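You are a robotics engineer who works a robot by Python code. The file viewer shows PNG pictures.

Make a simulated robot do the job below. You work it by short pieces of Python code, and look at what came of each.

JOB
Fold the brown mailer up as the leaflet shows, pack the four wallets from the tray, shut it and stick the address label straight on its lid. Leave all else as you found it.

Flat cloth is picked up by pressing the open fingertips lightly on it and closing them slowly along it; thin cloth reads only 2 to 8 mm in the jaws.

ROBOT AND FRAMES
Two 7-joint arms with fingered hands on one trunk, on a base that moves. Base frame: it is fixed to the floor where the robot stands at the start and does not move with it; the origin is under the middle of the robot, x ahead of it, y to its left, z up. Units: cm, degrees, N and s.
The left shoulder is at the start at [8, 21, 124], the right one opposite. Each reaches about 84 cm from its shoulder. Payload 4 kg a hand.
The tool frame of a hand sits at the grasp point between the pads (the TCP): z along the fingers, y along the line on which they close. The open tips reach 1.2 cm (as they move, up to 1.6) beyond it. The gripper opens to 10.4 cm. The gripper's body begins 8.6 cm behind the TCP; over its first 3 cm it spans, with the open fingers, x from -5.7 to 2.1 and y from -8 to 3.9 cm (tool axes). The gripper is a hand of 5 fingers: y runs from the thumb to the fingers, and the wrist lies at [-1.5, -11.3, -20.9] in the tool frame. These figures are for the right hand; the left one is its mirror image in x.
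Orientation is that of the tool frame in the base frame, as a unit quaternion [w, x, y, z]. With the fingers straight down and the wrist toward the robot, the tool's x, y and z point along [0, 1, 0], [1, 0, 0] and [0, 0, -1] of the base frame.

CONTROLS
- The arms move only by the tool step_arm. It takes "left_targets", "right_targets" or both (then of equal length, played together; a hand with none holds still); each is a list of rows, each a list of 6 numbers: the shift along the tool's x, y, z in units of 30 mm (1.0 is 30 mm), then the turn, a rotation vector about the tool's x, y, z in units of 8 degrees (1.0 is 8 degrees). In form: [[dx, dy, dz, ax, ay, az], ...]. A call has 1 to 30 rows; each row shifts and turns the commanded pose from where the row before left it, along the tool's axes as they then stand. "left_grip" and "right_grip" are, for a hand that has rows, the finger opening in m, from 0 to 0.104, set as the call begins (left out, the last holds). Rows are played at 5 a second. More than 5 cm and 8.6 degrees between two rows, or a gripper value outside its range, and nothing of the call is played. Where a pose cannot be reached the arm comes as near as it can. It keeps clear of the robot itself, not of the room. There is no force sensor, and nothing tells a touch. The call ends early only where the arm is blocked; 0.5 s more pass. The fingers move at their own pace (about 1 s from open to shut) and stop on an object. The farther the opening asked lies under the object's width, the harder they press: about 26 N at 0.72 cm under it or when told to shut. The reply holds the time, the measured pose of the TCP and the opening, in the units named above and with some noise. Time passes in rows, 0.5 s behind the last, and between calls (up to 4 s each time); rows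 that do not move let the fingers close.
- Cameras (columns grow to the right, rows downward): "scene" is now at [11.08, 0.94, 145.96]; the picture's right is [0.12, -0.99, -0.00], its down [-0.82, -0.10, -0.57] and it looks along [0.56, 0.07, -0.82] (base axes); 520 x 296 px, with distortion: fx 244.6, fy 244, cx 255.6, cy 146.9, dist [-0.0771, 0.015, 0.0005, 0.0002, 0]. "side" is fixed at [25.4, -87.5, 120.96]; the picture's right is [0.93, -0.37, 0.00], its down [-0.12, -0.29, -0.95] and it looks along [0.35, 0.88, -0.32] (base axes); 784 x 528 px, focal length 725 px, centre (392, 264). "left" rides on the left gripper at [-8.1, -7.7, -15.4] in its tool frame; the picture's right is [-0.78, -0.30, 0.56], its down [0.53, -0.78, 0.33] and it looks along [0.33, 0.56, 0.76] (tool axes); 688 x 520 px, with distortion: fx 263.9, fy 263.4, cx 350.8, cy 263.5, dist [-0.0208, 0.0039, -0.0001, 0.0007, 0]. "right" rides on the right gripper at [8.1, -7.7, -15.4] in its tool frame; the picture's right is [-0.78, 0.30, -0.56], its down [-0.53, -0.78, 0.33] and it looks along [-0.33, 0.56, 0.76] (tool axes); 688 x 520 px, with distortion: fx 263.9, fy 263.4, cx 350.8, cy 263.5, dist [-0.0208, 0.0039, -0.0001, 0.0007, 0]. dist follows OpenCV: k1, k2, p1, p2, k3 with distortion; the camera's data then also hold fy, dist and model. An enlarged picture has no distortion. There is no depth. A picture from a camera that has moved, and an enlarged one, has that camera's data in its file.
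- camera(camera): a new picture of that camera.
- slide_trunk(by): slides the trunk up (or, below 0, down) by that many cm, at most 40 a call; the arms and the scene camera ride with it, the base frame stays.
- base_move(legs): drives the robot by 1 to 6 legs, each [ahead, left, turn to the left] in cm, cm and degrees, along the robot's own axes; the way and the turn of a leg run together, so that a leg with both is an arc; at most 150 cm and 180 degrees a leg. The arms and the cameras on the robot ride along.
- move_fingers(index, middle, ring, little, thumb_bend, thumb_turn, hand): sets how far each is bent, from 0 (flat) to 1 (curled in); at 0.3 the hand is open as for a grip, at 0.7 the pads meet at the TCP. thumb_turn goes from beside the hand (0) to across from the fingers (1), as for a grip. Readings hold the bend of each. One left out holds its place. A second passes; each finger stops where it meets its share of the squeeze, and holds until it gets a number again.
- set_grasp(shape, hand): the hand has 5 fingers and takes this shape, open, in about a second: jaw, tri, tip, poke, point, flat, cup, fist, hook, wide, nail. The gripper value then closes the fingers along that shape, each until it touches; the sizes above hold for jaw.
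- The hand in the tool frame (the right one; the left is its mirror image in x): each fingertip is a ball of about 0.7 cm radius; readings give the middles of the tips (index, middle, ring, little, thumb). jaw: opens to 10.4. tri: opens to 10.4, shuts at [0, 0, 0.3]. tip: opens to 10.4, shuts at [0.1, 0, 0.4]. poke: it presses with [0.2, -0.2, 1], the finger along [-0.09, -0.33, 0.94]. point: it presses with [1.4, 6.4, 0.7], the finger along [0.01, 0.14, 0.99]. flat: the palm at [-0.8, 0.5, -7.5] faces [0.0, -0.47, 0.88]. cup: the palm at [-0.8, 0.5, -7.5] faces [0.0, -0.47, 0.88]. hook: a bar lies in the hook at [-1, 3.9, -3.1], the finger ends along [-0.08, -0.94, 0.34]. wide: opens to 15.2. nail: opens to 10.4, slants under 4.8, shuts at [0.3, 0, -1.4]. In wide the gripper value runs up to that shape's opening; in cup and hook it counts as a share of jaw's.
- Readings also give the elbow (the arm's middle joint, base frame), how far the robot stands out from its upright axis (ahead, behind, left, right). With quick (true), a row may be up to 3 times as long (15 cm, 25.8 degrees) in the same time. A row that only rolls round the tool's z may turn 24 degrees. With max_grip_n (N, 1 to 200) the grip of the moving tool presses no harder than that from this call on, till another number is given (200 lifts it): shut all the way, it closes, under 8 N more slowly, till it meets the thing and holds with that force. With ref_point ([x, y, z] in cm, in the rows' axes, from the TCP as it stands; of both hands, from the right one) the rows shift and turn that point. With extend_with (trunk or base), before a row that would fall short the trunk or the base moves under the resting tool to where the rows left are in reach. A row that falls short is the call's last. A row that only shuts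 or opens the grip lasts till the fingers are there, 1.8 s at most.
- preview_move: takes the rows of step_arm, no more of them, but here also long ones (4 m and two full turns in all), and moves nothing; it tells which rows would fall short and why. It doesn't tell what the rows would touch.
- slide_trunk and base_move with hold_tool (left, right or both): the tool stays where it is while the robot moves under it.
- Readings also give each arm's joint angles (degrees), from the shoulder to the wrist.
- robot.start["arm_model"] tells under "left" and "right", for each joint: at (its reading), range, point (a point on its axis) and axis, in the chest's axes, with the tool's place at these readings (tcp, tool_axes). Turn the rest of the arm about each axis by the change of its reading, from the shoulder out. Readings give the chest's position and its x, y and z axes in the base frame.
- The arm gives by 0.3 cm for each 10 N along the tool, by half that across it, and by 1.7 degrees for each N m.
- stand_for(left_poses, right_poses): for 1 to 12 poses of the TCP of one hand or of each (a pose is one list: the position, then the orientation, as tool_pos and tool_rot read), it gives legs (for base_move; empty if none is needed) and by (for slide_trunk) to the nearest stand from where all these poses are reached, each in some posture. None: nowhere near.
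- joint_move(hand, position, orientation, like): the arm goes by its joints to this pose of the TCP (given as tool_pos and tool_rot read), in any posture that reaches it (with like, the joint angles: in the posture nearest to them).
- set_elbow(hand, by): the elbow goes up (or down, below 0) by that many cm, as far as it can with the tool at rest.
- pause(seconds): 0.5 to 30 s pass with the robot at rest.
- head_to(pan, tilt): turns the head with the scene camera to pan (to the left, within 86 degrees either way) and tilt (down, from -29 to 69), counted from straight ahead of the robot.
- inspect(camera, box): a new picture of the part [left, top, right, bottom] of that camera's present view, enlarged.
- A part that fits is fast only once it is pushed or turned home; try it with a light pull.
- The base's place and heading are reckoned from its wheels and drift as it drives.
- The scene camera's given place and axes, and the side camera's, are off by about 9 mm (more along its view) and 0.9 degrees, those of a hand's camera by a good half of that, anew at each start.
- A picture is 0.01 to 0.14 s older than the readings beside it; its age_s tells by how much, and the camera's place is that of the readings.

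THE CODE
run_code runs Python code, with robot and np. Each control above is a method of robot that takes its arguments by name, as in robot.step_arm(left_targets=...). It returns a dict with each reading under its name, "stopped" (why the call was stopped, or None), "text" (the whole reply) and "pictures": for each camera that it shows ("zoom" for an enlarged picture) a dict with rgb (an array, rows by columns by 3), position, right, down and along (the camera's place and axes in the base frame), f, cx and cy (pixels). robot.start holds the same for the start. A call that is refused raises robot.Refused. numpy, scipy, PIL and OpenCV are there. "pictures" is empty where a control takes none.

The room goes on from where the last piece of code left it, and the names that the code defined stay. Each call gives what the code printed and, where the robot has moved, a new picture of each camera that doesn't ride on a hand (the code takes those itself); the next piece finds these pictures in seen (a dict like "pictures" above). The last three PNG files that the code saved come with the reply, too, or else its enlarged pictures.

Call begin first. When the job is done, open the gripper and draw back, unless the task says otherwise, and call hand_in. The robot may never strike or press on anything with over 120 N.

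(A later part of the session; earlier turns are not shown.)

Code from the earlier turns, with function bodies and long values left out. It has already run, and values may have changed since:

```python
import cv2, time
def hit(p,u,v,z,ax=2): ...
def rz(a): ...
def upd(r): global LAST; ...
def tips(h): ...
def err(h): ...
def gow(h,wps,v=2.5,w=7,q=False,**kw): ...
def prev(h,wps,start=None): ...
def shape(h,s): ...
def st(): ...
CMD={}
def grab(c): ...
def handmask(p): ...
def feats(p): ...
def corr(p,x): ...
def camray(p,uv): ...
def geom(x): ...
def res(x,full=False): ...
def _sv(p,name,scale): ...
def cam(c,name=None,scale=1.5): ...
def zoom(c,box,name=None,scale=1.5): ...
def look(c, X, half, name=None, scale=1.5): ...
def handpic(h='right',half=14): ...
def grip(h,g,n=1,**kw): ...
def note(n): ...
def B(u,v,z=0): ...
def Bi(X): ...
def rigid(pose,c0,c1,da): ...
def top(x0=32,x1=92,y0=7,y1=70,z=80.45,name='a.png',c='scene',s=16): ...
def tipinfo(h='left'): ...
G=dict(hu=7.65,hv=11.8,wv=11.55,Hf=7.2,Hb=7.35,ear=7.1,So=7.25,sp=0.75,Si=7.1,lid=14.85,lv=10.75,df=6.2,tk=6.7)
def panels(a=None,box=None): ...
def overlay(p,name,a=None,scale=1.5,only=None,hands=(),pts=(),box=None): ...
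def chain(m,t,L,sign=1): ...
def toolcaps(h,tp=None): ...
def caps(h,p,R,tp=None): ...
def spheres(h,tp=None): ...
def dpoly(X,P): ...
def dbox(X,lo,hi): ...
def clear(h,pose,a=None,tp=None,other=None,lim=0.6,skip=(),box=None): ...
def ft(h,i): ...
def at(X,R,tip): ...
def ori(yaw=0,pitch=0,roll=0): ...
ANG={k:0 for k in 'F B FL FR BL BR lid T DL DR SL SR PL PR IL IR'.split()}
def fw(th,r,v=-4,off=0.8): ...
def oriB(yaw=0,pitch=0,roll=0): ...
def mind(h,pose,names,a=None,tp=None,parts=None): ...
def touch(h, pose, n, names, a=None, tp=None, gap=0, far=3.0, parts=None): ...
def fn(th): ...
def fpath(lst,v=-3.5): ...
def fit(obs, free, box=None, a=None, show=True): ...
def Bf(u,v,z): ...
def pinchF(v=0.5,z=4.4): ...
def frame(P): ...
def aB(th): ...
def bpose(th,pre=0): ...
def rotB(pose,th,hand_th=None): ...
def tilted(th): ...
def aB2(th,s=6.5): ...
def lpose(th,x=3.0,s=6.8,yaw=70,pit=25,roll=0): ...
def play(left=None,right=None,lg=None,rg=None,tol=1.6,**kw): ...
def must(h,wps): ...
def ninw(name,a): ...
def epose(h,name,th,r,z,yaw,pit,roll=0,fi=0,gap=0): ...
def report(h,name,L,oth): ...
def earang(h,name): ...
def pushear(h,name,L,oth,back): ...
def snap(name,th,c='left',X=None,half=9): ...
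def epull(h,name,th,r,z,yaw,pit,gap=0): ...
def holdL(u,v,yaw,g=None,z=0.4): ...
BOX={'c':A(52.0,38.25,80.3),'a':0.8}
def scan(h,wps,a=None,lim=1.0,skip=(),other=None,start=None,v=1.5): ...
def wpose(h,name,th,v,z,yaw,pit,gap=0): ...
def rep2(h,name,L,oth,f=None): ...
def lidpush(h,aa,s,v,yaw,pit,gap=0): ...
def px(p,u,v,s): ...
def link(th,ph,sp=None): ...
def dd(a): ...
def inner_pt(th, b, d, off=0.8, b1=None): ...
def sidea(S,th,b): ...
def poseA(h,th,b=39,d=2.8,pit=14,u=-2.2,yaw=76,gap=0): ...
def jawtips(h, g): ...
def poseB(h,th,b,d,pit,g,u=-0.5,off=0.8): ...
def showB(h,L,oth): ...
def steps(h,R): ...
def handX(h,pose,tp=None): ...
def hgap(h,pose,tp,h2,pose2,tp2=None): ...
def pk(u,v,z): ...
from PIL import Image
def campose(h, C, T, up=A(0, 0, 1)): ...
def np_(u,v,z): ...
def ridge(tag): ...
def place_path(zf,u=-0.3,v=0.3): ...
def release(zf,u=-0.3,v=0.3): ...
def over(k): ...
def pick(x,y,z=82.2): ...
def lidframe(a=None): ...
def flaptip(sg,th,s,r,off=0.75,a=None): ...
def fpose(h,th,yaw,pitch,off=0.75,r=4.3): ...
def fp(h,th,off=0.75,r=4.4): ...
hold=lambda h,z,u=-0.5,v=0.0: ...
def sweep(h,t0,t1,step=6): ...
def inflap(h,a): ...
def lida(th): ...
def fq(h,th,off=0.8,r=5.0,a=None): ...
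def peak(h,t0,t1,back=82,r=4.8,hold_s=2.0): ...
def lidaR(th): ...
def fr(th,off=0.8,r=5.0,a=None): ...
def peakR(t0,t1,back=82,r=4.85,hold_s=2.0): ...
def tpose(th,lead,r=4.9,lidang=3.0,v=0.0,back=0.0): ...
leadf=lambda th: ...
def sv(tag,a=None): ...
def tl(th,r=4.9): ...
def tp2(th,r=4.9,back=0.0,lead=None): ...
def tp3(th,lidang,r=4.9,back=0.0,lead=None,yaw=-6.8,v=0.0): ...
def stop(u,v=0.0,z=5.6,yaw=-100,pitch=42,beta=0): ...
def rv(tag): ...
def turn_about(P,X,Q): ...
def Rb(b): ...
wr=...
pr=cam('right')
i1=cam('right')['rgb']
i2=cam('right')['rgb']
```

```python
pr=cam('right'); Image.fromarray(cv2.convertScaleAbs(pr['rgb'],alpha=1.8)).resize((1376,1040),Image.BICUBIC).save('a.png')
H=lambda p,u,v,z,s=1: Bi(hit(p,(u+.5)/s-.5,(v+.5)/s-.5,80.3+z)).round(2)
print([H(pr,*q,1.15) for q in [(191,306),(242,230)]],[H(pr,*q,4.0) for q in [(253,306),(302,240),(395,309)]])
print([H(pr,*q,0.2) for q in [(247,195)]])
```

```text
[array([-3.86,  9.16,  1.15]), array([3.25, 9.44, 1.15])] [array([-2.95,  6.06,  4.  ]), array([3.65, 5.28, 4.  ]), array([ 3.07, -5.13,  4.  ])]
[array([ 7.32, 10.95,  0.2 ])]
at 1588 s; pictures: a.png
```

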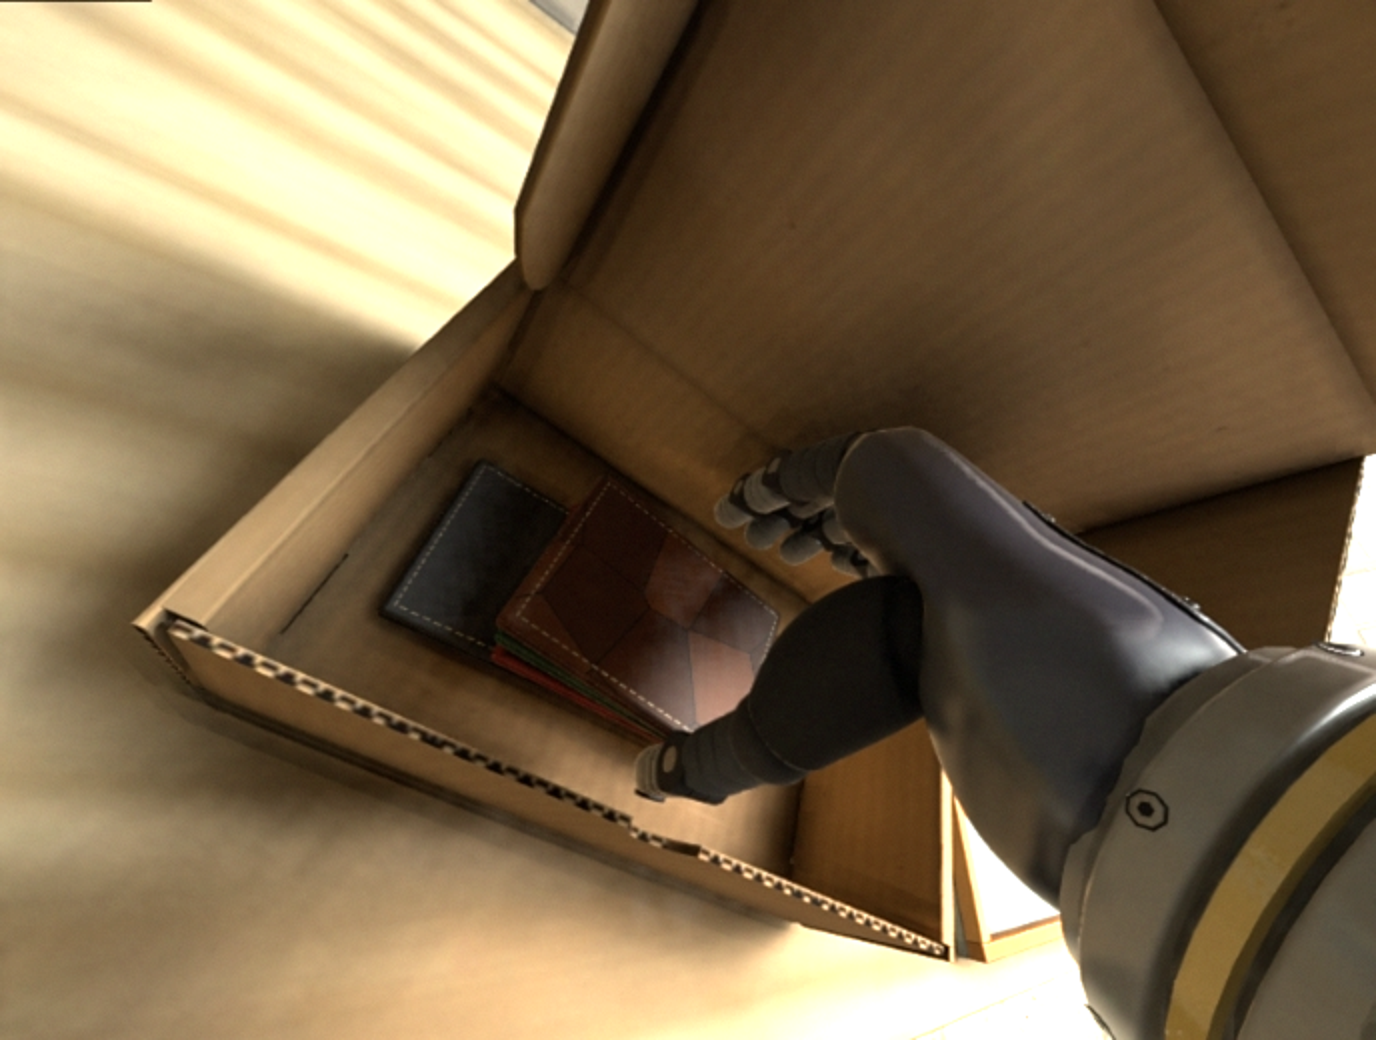

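```python
gow('right',[(B(0.1,0.2,2.1),oriB(0,0))],v=0.6)
grip('right',5.5,6,max_grip_n=12); print(LAST['right_grip_width'])
gow('right',[(B(0.1,0.2,2.5),oriB(0,0))],v=0.2)
gow('right',[(B(0.05,4.1,2.5),oriB(2,0))],v=0.4,w=1)
gow('right',[(B(0.05,4.1,2.1),oriB(2,0))],v=0.2)
grip('right',8.8,5)
i1=cam('right')['rgb']
for z in (1.3,1.0,0.85):
    gow('right',[(B(0.1,4.4,z),oriB(2,0))],v=0.3)
i2=cam('right')['rgb']
Image.fromarray(cv2.convertScaleAbs(np.hstack([i1,i2]),alpha=1.8)).save('a.png')
print([Bi(x).round(2).tolist() for x in tips('right')])
```

```text
right at [57.23 28.63 82.57] err [-0.2   0.17  0.17] 0.35
6.83
right at [57.13 28.58 82.89] err [-0.3   0.12  0.09] 0.36
right at [58.55 32.32 83.02] err [-0.14  0.17  0.22] 0.34
right at [58.49 32.35 82.85] err [-0.2   0.2   0.45] 0.15
right at [58.61 32.56 81.81] err [-0.23  0.14  0.21] 0.19
right at [58.67 32.55 81.36] err [-0.17  0.13  0.06] 0.25
right at [58.53 32.48 81.41] err [-0.31  0.06  0.26] 0.25
[[4.93, 5.19, 0.77], [4.89, 3.51, 0.79], [4.99, 1.76, 1.17], [5.04, 0.28, 2.74], [-5.42, 4.18, 0.87]]
at 1600 s; pictures: scene, side, a.png
```

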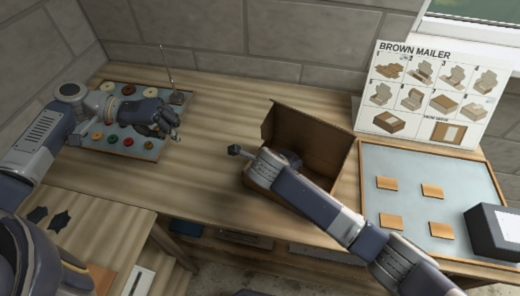

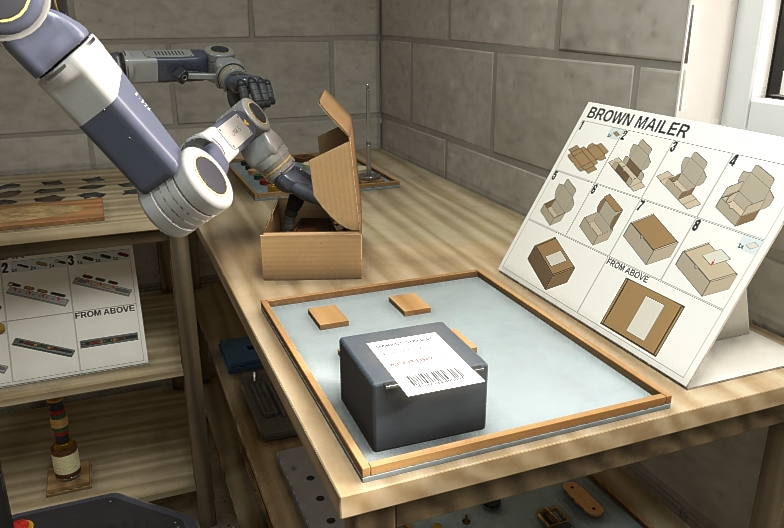

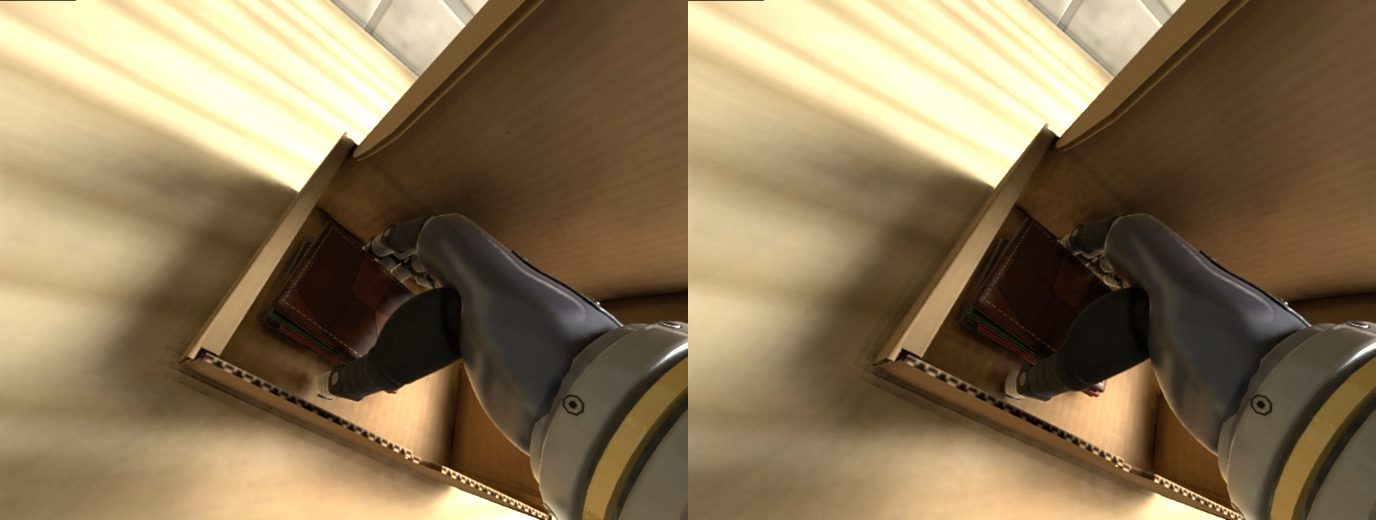

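```python
gow('right',[(B(0.1,4.3,0.95),oriB(2,0))],v=0.3)
grip('right',5.5,6,max_grip_n=12); print(LAST['right_grip_width'])
gow('right',[(B(0.1,4.3,1.35),oriB(2,0))],v=0.2)
gow('right',[(B(0.1,0.0,1.35),oriB(1,0))],v=0.4,w=1)
i1=cam('right')['rgb']
gow('right',[(B(0.1,0.0,1.0),oriB(1,0))],v=0.2)
grip('right',8.8,5)
gow('right',[(B(0.0,0,5.2),oriB(1,4))],v=0.7)
gow('right',[(B(-0.6,0,8.5),oriB(4,7)),(B(-3,0,13),oriB(8,8))],v=1.0)
i2=cam('right')['rgb']
Image.fromarray(cv2.convertScaleAbs(np.hstack([i1,i2]),alpha=1.8)).save('a.png')
```

```text
right at [58.6  32.44 81.51] err [-0.2   0.12  0.26] 0.27
6.77
right at [58.39 32.47 81.69] err [-0.41  0.15  0.04] 0.27
right at [57.23 28.42 81.87] err [-0.14  0.15  0.22] 0.16
right at [57.21 28.26 81.59] err [-0.16 -0.01  0.29] 0.16
right at [57.07 28.52 85.59] err [-0.2   0.22  0.09] 0.31
right at [54.3  29.49 93.52] err [-0.14  0.19  0.22] 0.14
at 1613 s; pictures: scene, side, a.png
```

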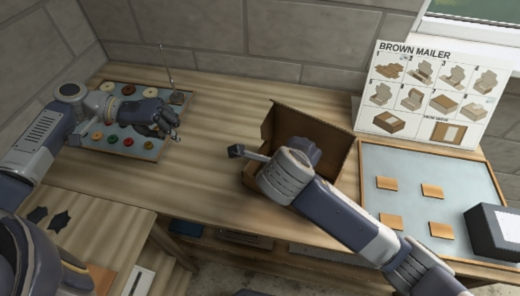

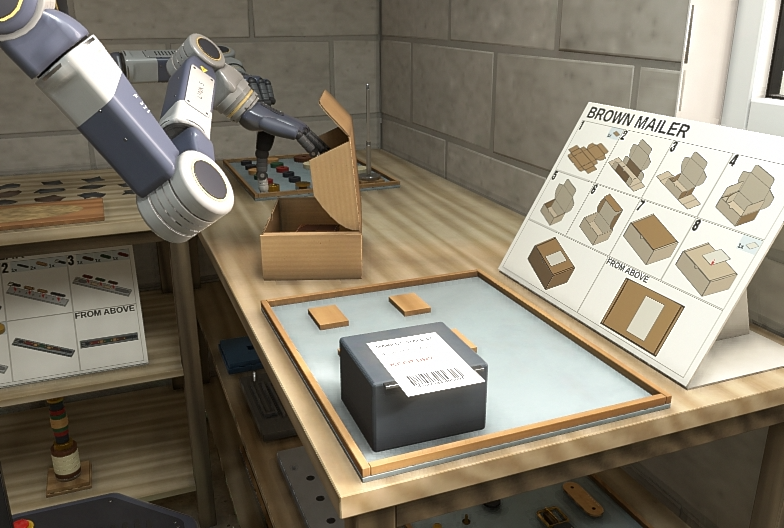

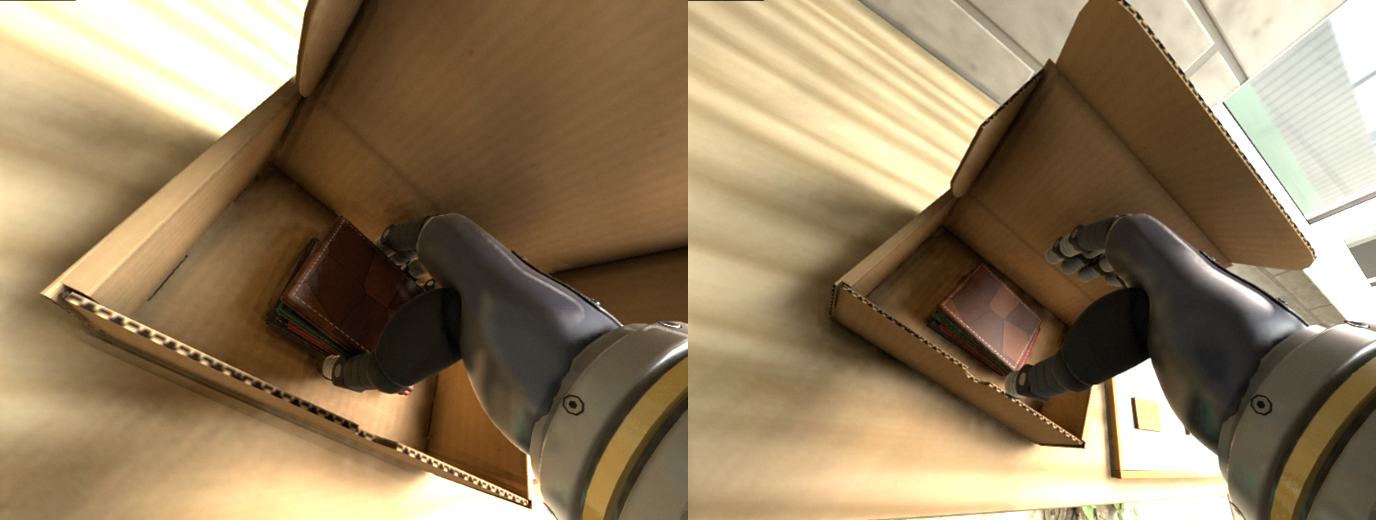

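```python
gow('right',[(B(-7,-3,15),oriB(10,8))])
shape('right','tri'); grip('right',3.0,5,max_grip_n=200)
print(np.array(LAST['right_fingertips']).round(2).tolist())
Pp=(B(-7.5,-3.6,5.3),oriB(0,4))
wr=[(B(-7.5,-3.6,11),oriB(0,4)),Pp]
scan('right',wr,None,0.6)
c1=np.array([54,29.5,80.3]); da=29.5
def boxmove(P,c1,da,f):
    Q=rz(da*f); return (BOX['c']+(c1-BOX['c'])*f+Q@(P[0]-BOX['c']),Q@P[1])
wm=[boxmove(Pp,c1,da,f) for f in np.linspace(0,1,7)[1:]]
print(prev('right',wr+wm))
```

```text
right at [49.41 27.92 95.45] err [-0.26  0.11  0.15] 0.28
[[0.89, 2.18, 0.44], [-0.81, 2.18, 0.41], [-2.47, -0.79, -5.63], [-3.66, -0.78, -6.13], [0.11, -2.17, 0.28]]
every row is in reach
right fingertips at the last pose, as now bent (base frame): [[49.1, 26.1, 85.5], [49.4, 24.3, 85.5], [46.4, 22.2, 91.3], [46.5, 21.0, 91.9], [44.9, 24.4, 85.3]]
at 1617 s; pictures: scene, side
```

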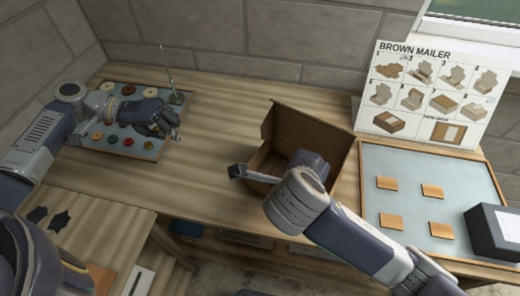

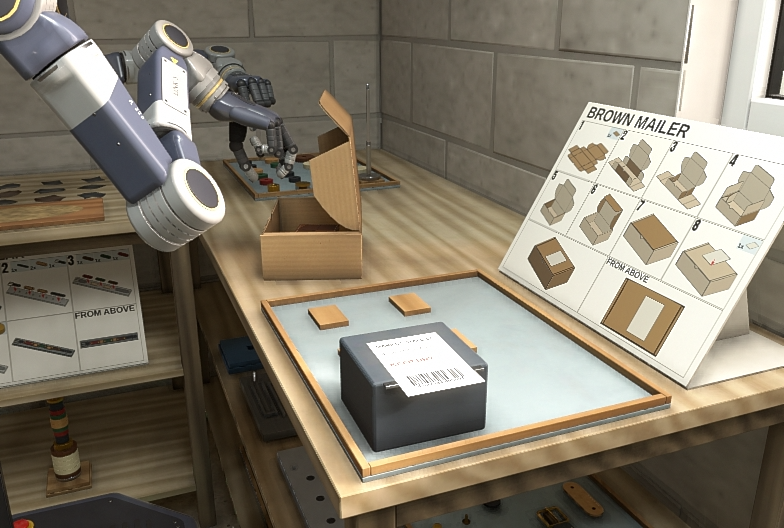

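```python
gow('right',wr,v=1.2)
i1=cam('right')['rgb']
grip('right',0.0,5); print(LAST['right_grip_width'],np.array(LAST['right_fingertips']).round(2).tolist())
gow('right',wm[:3],v=0.4,w=1.5)
b1=dict(BOX); b1['c']=(BOX['c']+c1)/2; b1['a']=BOX['a']+da/2
pr=cam('right'); overlay(pr,'a.png',scale=1.5,box=b1,only=['SL','SR','F','lid'])
```

```text
right at [48.83 27.64 85.9 ] err [-0.17  0.23  0.3 ] 0.33
0.0 [[0.99, 0.61, 0.39], [-0.64, 0.64, 0.14], [-2.51, -0.76, -6.29], [-3.63, -0.81, -6.78], [0.15, -0.58, 0.13]]
right at [47.75 26.04 85.75] err [-0.11  0.11  0.15] 0.11
at 1625 s; pictures: scene, side, a.png
```

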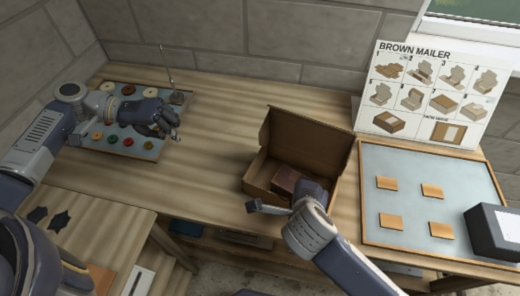

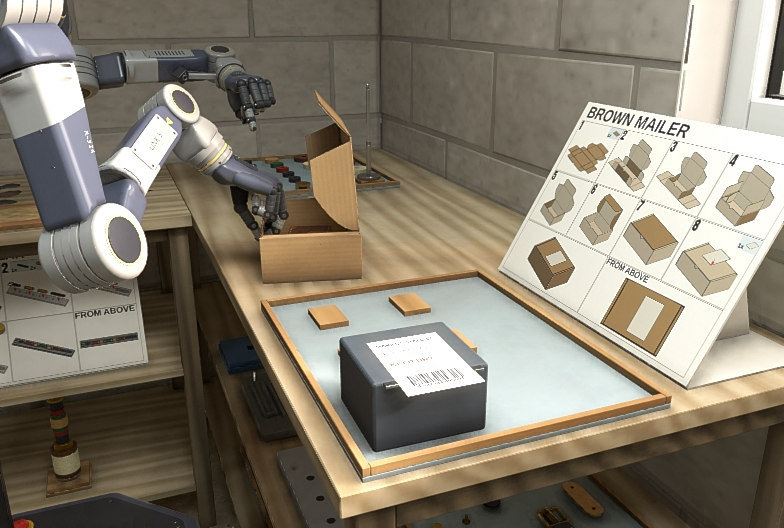

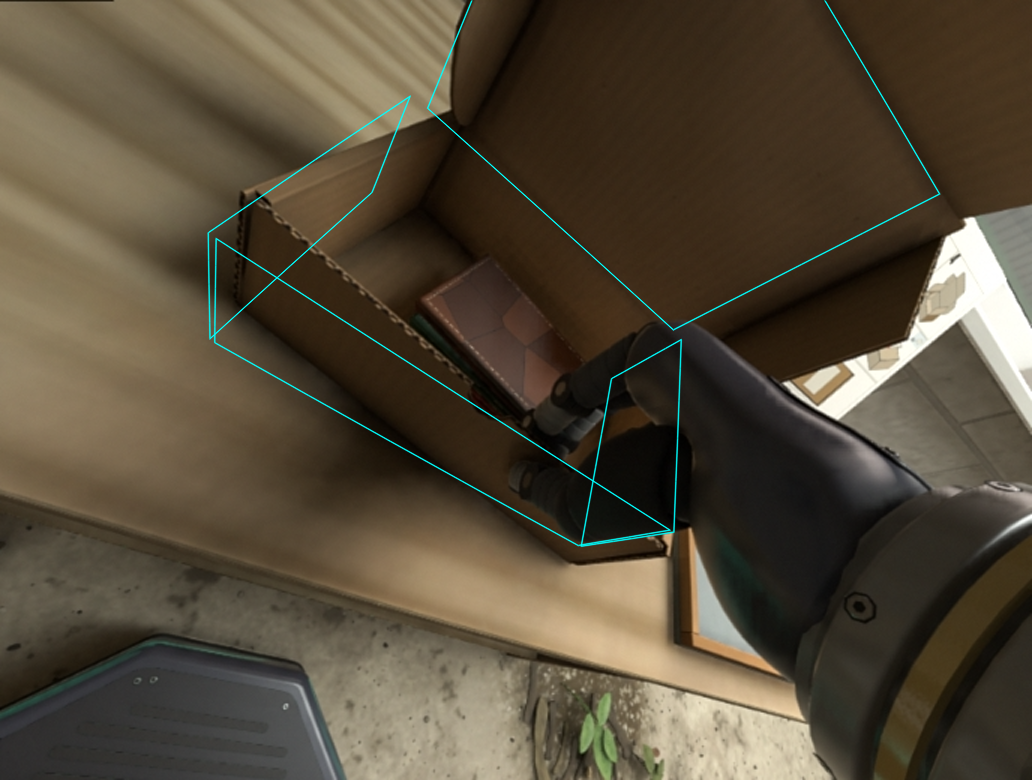

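```python
Pe=wm[-1]
w=wm[3:]+[(Pe[0],rz(9)@Pe[1])]
w=[(p,rz(2.5*(i+1))@R) for i,(p,R) in enumerate(wm[3:])]+[(Pe[0],rz(10)@Pe[1])]
must('right',w); gow('right',w,v=0.4,w=1.5)
b1=dict(BOX); b1['c']=c1; b1['a']=10
pr=cam('right'); overlay(pr,'a.png',scale=2,box=b1,only=['SL','SR','F','lid'])
```

```text
right at [47.05 24.68 85.66] err [-0.19  0.03  0.06] 0.39
at 1629 s; pictures: scene, side, a.png
```

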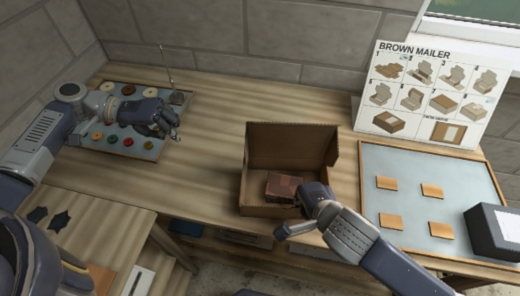

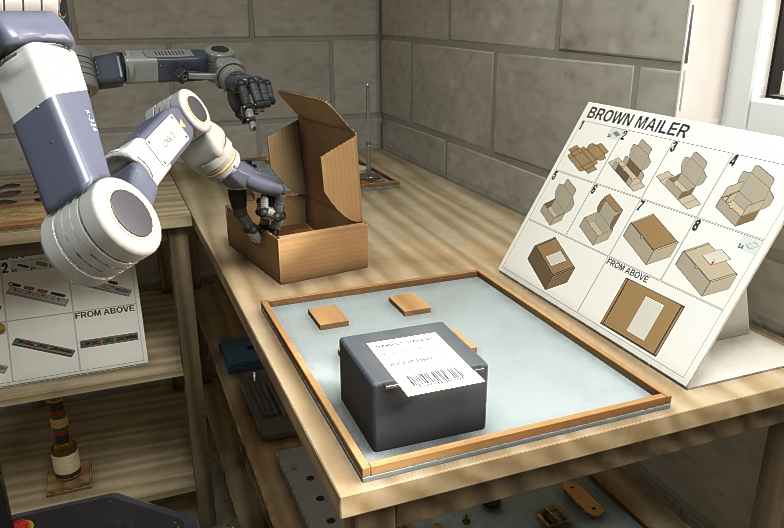

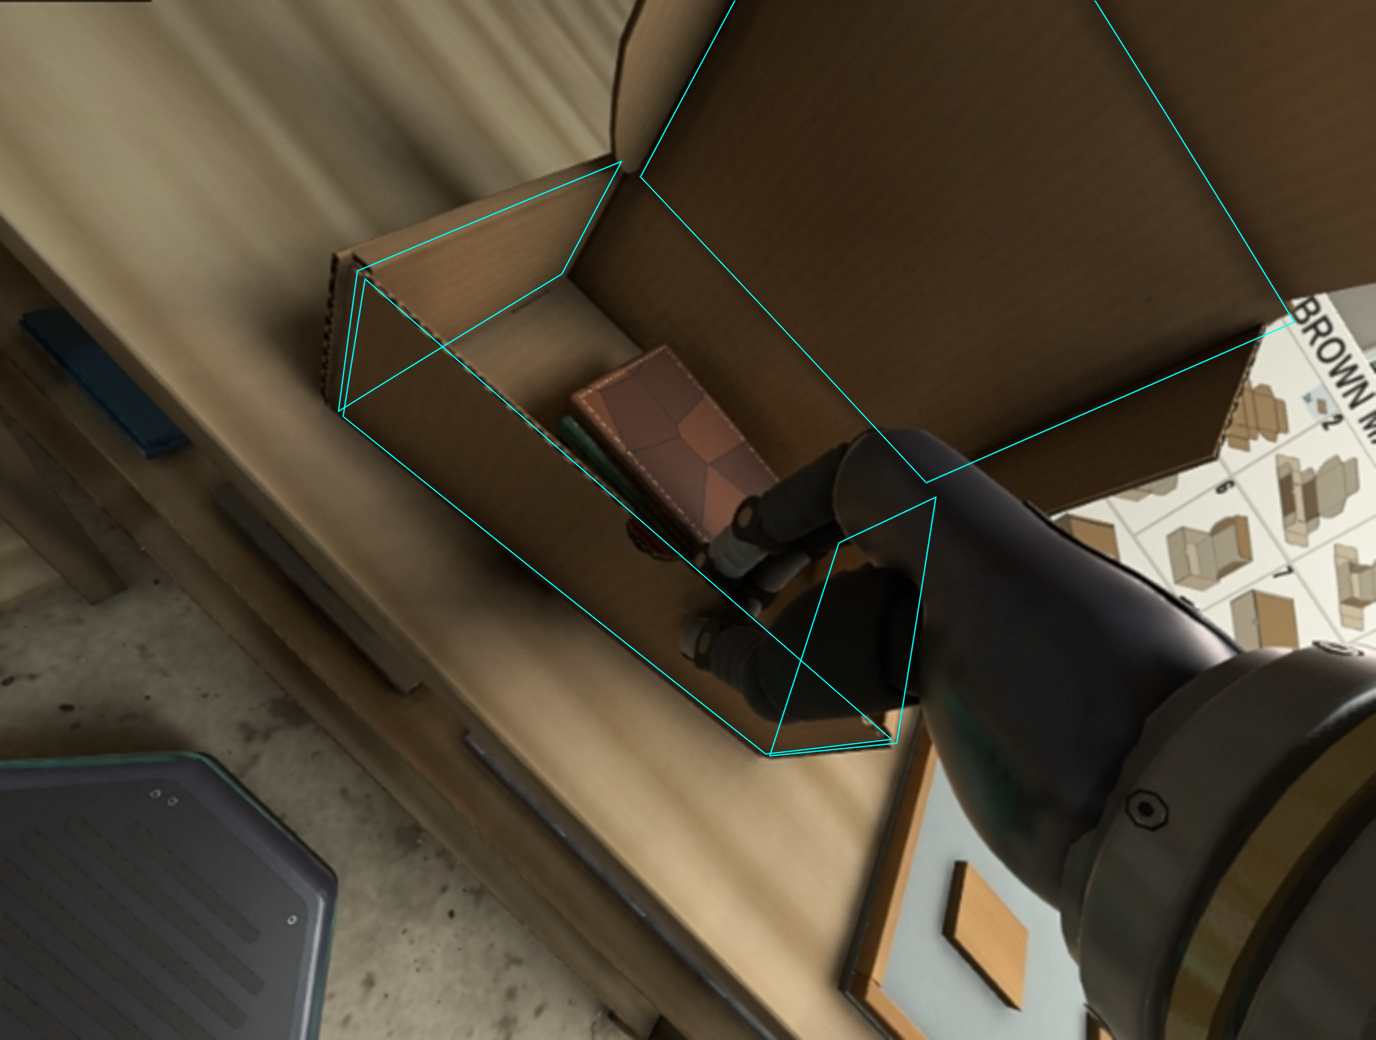

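```python
ps=look('scene',np.array([55,29,89.]),21,'a.png',2.5)
pq=look('side',np.array([55,28,93.]),25,'b.png',1.7)
```

```text
at 1629 s; pictures: a.png, b.png
```

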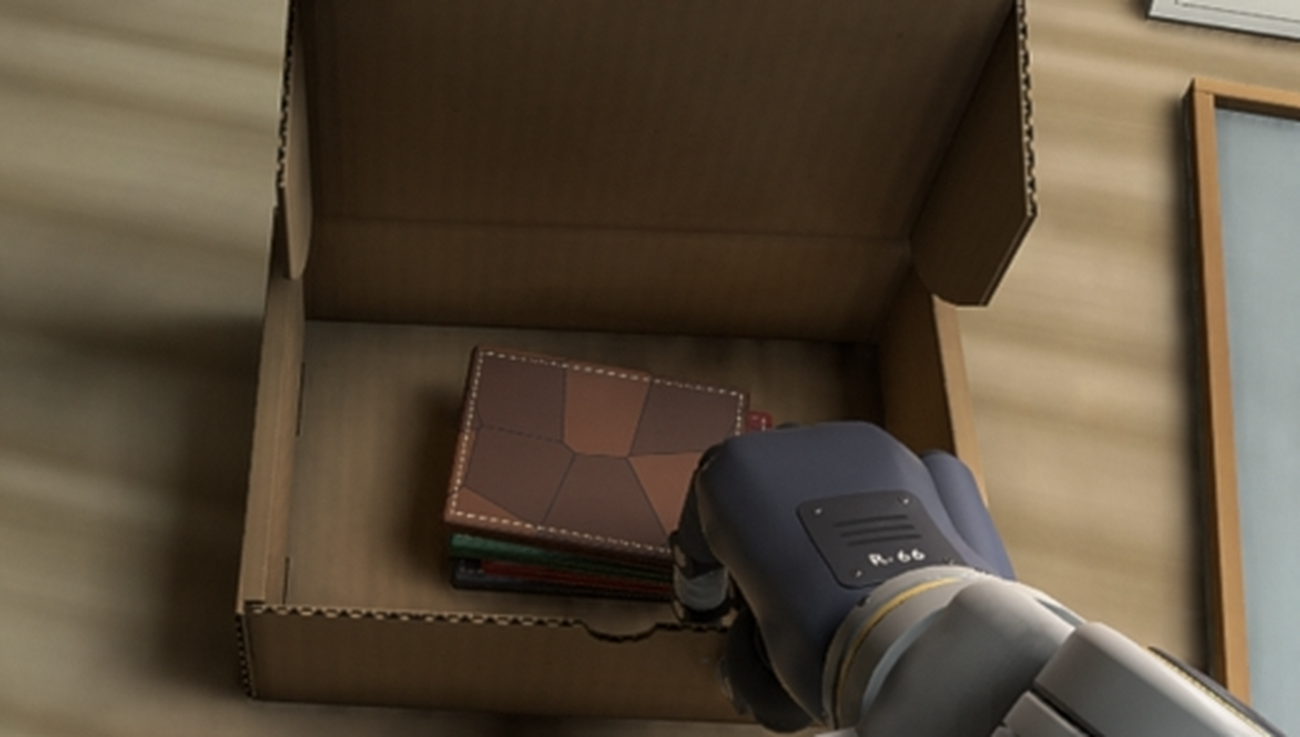

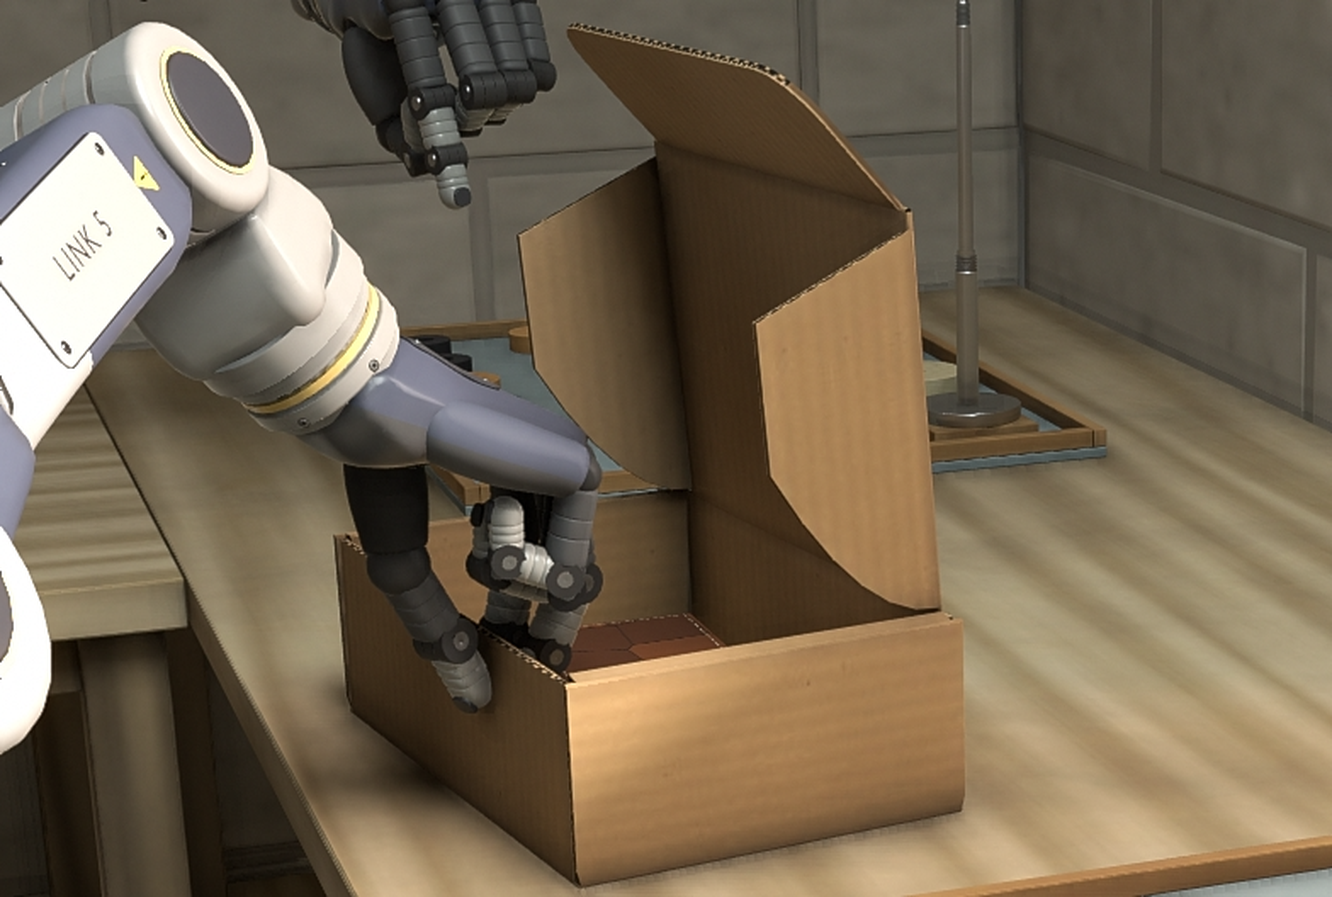

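```python
obs=[(pq,'SR',1,567,685,1.7),(pq,'SR',2,962,620,1.7),(pq,'SR',0,578,885,1.7),(pq,'SR',3,961,810,1.7),(pq,'SL',2,335,536,1.7),(pq,'DR',5,755,322,1.7),(pq,'DL',5,519,235,1.7),(pq,'lid',1,909,211,1.7),(pq,'T',3,760,67,1.7),
(pr,'SL',2,334,256,2),(pr,'SL',3,322,396,2),(pr,'SR',0,770,757,2),(pr,'SR',1,894,744,2),(pr,'DR',5,1218,458,2),
(ps,'SL',2,238,611,2.5),(ps,'lid',3,313,219,2.5),(ps,'lid',0,910,241,2.5),(ps,'DR',5,1033,216,2.5),(ps,'DL',5,281,188,2.5)]
bx,aa=fit(obs,['x','y','a','lid','T','DL','DR'],box=b1)
BOX.update(bx); ANG.update(lid=aa['lid'],T=aa['T'])
kw=dict(yaw=-96,pitch=28,beta=19)
print(clear('left',stop(8.5,-2,**kw),dict(lid=3),lim=1.5))
wl=[(B(7,26,14),oriB(-90,35)),stop(12,19,8,**kw),stop(11.5,8,6,**kw),stop(10.5,-2,5.6,**kw)]
scan('left',wl,None,1.5)
print(prev('left',wl+[stop(8.3,-2,**kw)]))
P=stop(8.5,-2,**kw); print('cam',Bi(P[0]+P[1]@np.array([-8.1,-7.7,-15.4])))
```

```text
fit {'c': array([53.74, 29.74, 80.3 ]), 'a': np.float64(9.603550413619242)} {'lid': np.float64(4.9), 'T': np.float64(36.2), 'DL': np.float64(89.7), 'DR': np.float64(89.2)} res [0.18 0.35 0.09 0.18 0.17 0.26 0.18 0.14 0.08 0.24 0.4  0.36 0.17 0.17 0.11 0.35 0.25 0.14 0.12]
ix3/B:0 cam/DL:0.2 ix2/B:0.3 ix2/lid:0.3 ix3/lid:0.4 cam/lid:0.5 th2/lid:0.8 th1/lid:0.9 ix1/lid:1
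  near ([10.8, -1.9, 5.7], 'cam/DL:0.4 cam/lid:0.4')
every row is in reach
left fingertips at the last pose, as now bent (base frame): [[62.1, 29.2, 86.1], [64.3, 32.2, 89.7], [66.0, 33.0, 89.7], [67.3, 33.6, 89.7], [62.8, 31.7, 89.7]]
cam [ 5.86 12.9  17.32]
at 1629 s; pictures: scene, side
```

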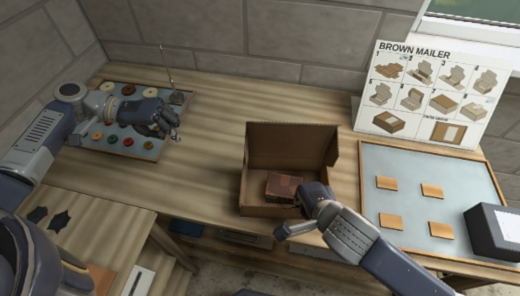

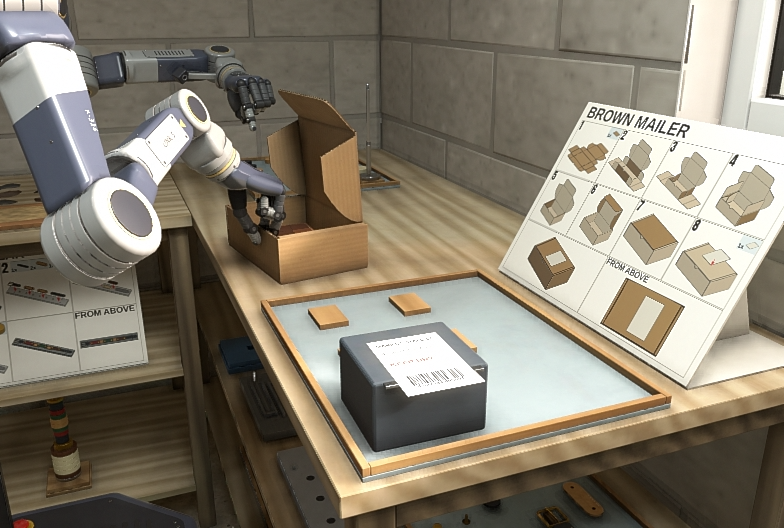

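```python
for kw in (dict(yaw=-97,pitch=40,beta=20),dict(yaw=-96,pitch=36,beta=20)):
    print(kw,clear('left',stop(8.5,-1,**kw),dict(lid=3),lim=2.5))
    wl=[(B(6,25,14),oriB(-88,35)),stop(11,17,8,**kw),stop(11,8,6,**kw),stop(10.5,-1,5.6,**kw)]
    scan('left',wl,None,1.5)
    t=prev('left',wl+[stop(8.3,-1,**kw)]); print(t)
    if 'every row' in str(t): break
```

```text
{'yaw': -97, 'pitch': 40, 'beta': 20} ix3/B:0 ix2/B:0.4 ix2/lid:0.4 ix3/lid:0.5 th1/B:0.6 th1/lid:0.6 th2/B:0.6 th2/lid:0.6 th3/B:0.8
every row is in reach
left fingertips at the last pose, as now bent (base frame): [[62.0, 30.2, 86.1], [64.0, 34.0, 88.9], [65.6, 34.8, 88.7], [66.9, 35.5, 88.7], [62.5, 33.4, 89.1]]
at 1629 s; pictures: scene, side
```

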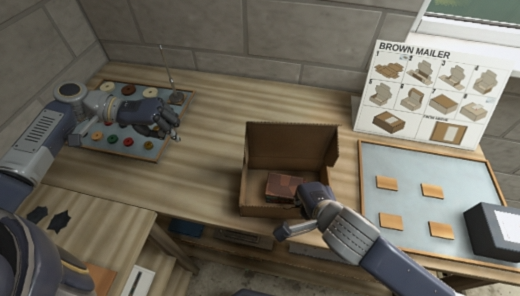

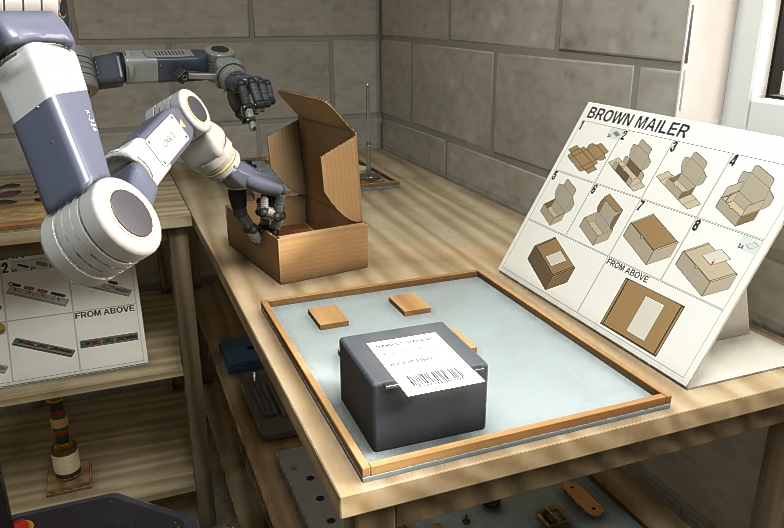

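```python
gow('left',wl[:2],v=1.5)
pl=cam('left'); overlay(pl,'a.png',scale=1.5,only=['lid','T','SL','DL','B'],pts=[B(10.3,11.8,6),B(10.3,5,6)])
print(LAST['left_elbow'])
```

```text
left at [61.83 48.58 88.69] err [-0.24  0.05  0.29] 0.26
[37.45, 65.91, 107.39]
at 1632 s; pictures: scene, side, a.png
```

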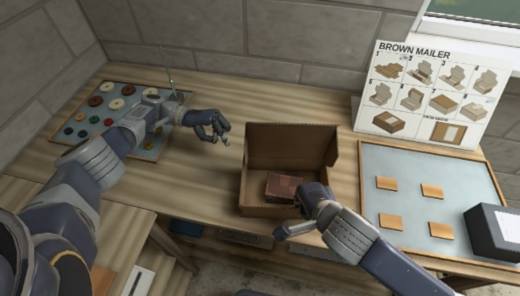

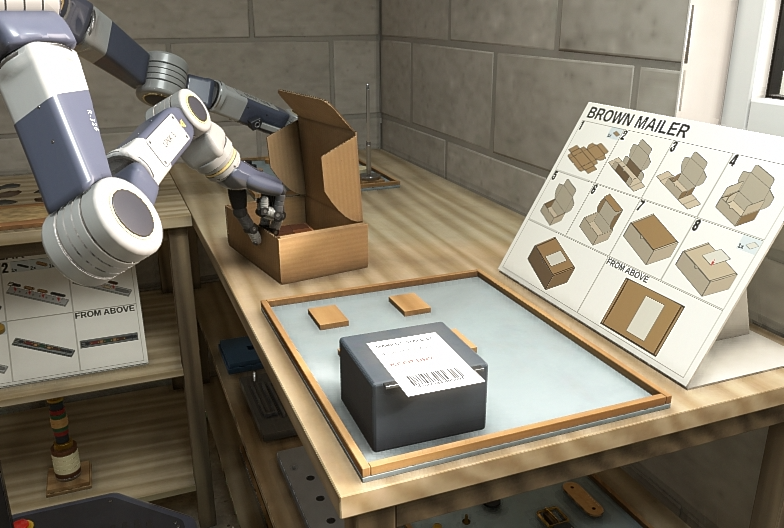

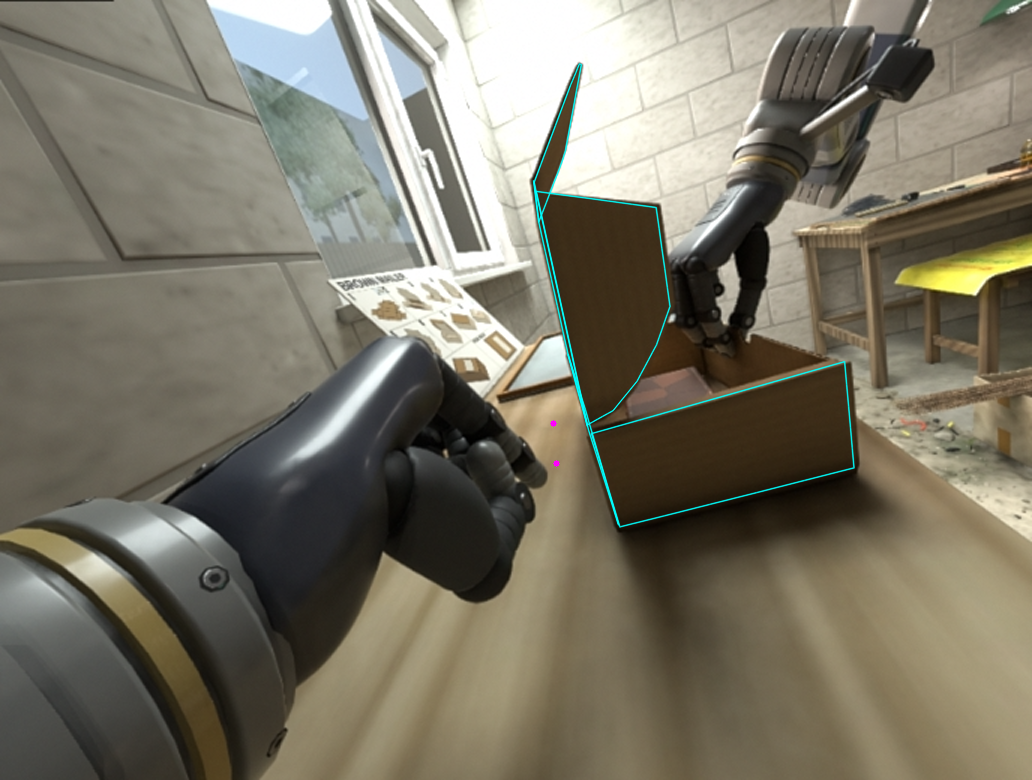

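```python
gow('left',wl[2:],v=1.0)
gow('left',[stop(8.75,-1,**kw)],v=0.3); print(Bi(tips('left')[0]))
grip('right',3.2,5)
P=CMD['right']
def tp4(th,lidang,r=5.0,back=0.0,lead=None,yaw=0.0,v=0.0):
    a=dict(lid=lidang); o,es,ev,n=lidframe(a); t=np.radians(th)
    d=es*np.cos(t)+n*np.sin(t); phi=ANG['B']+lidang-90
    lead=float(np.interp(th,[36,100],[8,-12])) if lead is None else lead
    return at(o+G['lid']*es+(r+back)*d+v*ev,oriB(yaw,phi+th+lead),np.array([0.1,-0.1,0.25]))
wr=[(P[0]+[0,0,6],P[1]),(B(-6,-3,20),oriB(12,20)),(B(-4,-1,28),oriB(6,40)),tp4(36,4.9,back=4.5),tp4(36,4.9)]
scan('right',wr,None,1.0); print(prev('right',wr+[tp4(t,4) for t in (50,65,80,102)]))
for t in (36,70,102): print(hgap('right',tp4(t,4),None,'left',CMD['left'],None))
```

```text
left at [64.5  30.68 86.24] err [-0.08 -0.02  0.24] 0.47
left at [62.7  30.43 86.12] err [-0.15  0.02  0.12] 0.47
[ 8.67 -0.97  5.69]
every row is in reach
right fingertips at the last pose, as now bent (base frame): [[55.4, 31.0, 103.7], [55.7, 29.3, 103.7], [50.4, 26.7, 100.3], [49.9, 25.5, 100.2], [55.7, 30.2, 99.0]]
(np.float64(12.1), np.str_('th3'), np.str_('palm'))
(np.float64(10.7), np.str_('th3'), np.str_('palm'))
(np.float64(8.4), np.str_('th3'), np.str_('palm'))
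at 1641 s; pictures: scene, side
```

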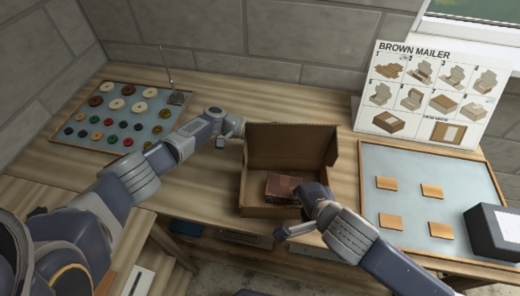

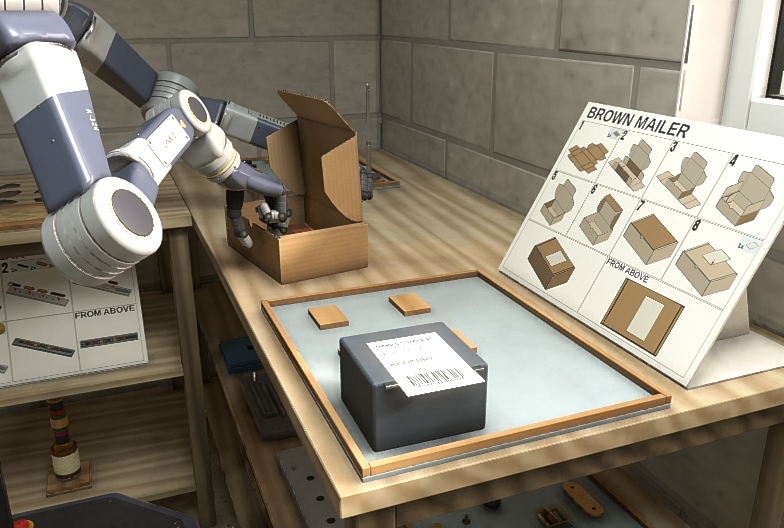

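```python
gow('right',wr[:1],v=1.2); gow('right',wr[1:4],v=2.0); print(LAST['right_elbow'])
gow('right',wr[4:],v=0.8)
pq=look('side',B(2,0,14),24); overlay(pq,'a.png',scale=1.7,only=['lid','T','SR','DL','F'])
pr=cam('right'); overlay(pr,'b.png',scale=1.5,only=['lid','T'])
```

```text
right at [47.04 24.88 91.68] err [-0.2   0.23  0.08] 0.08
right at [ 53.9   29.89 110.04] err [-0.15  0.2   0.03] 0.51
[33.37, -0.52, 99.36]
right at [ 56.87  30.36 106.65] err [-0.06  0.18  0.07] 0.45
at 1647 s; pictures: scene, side, a.png, b.png
```

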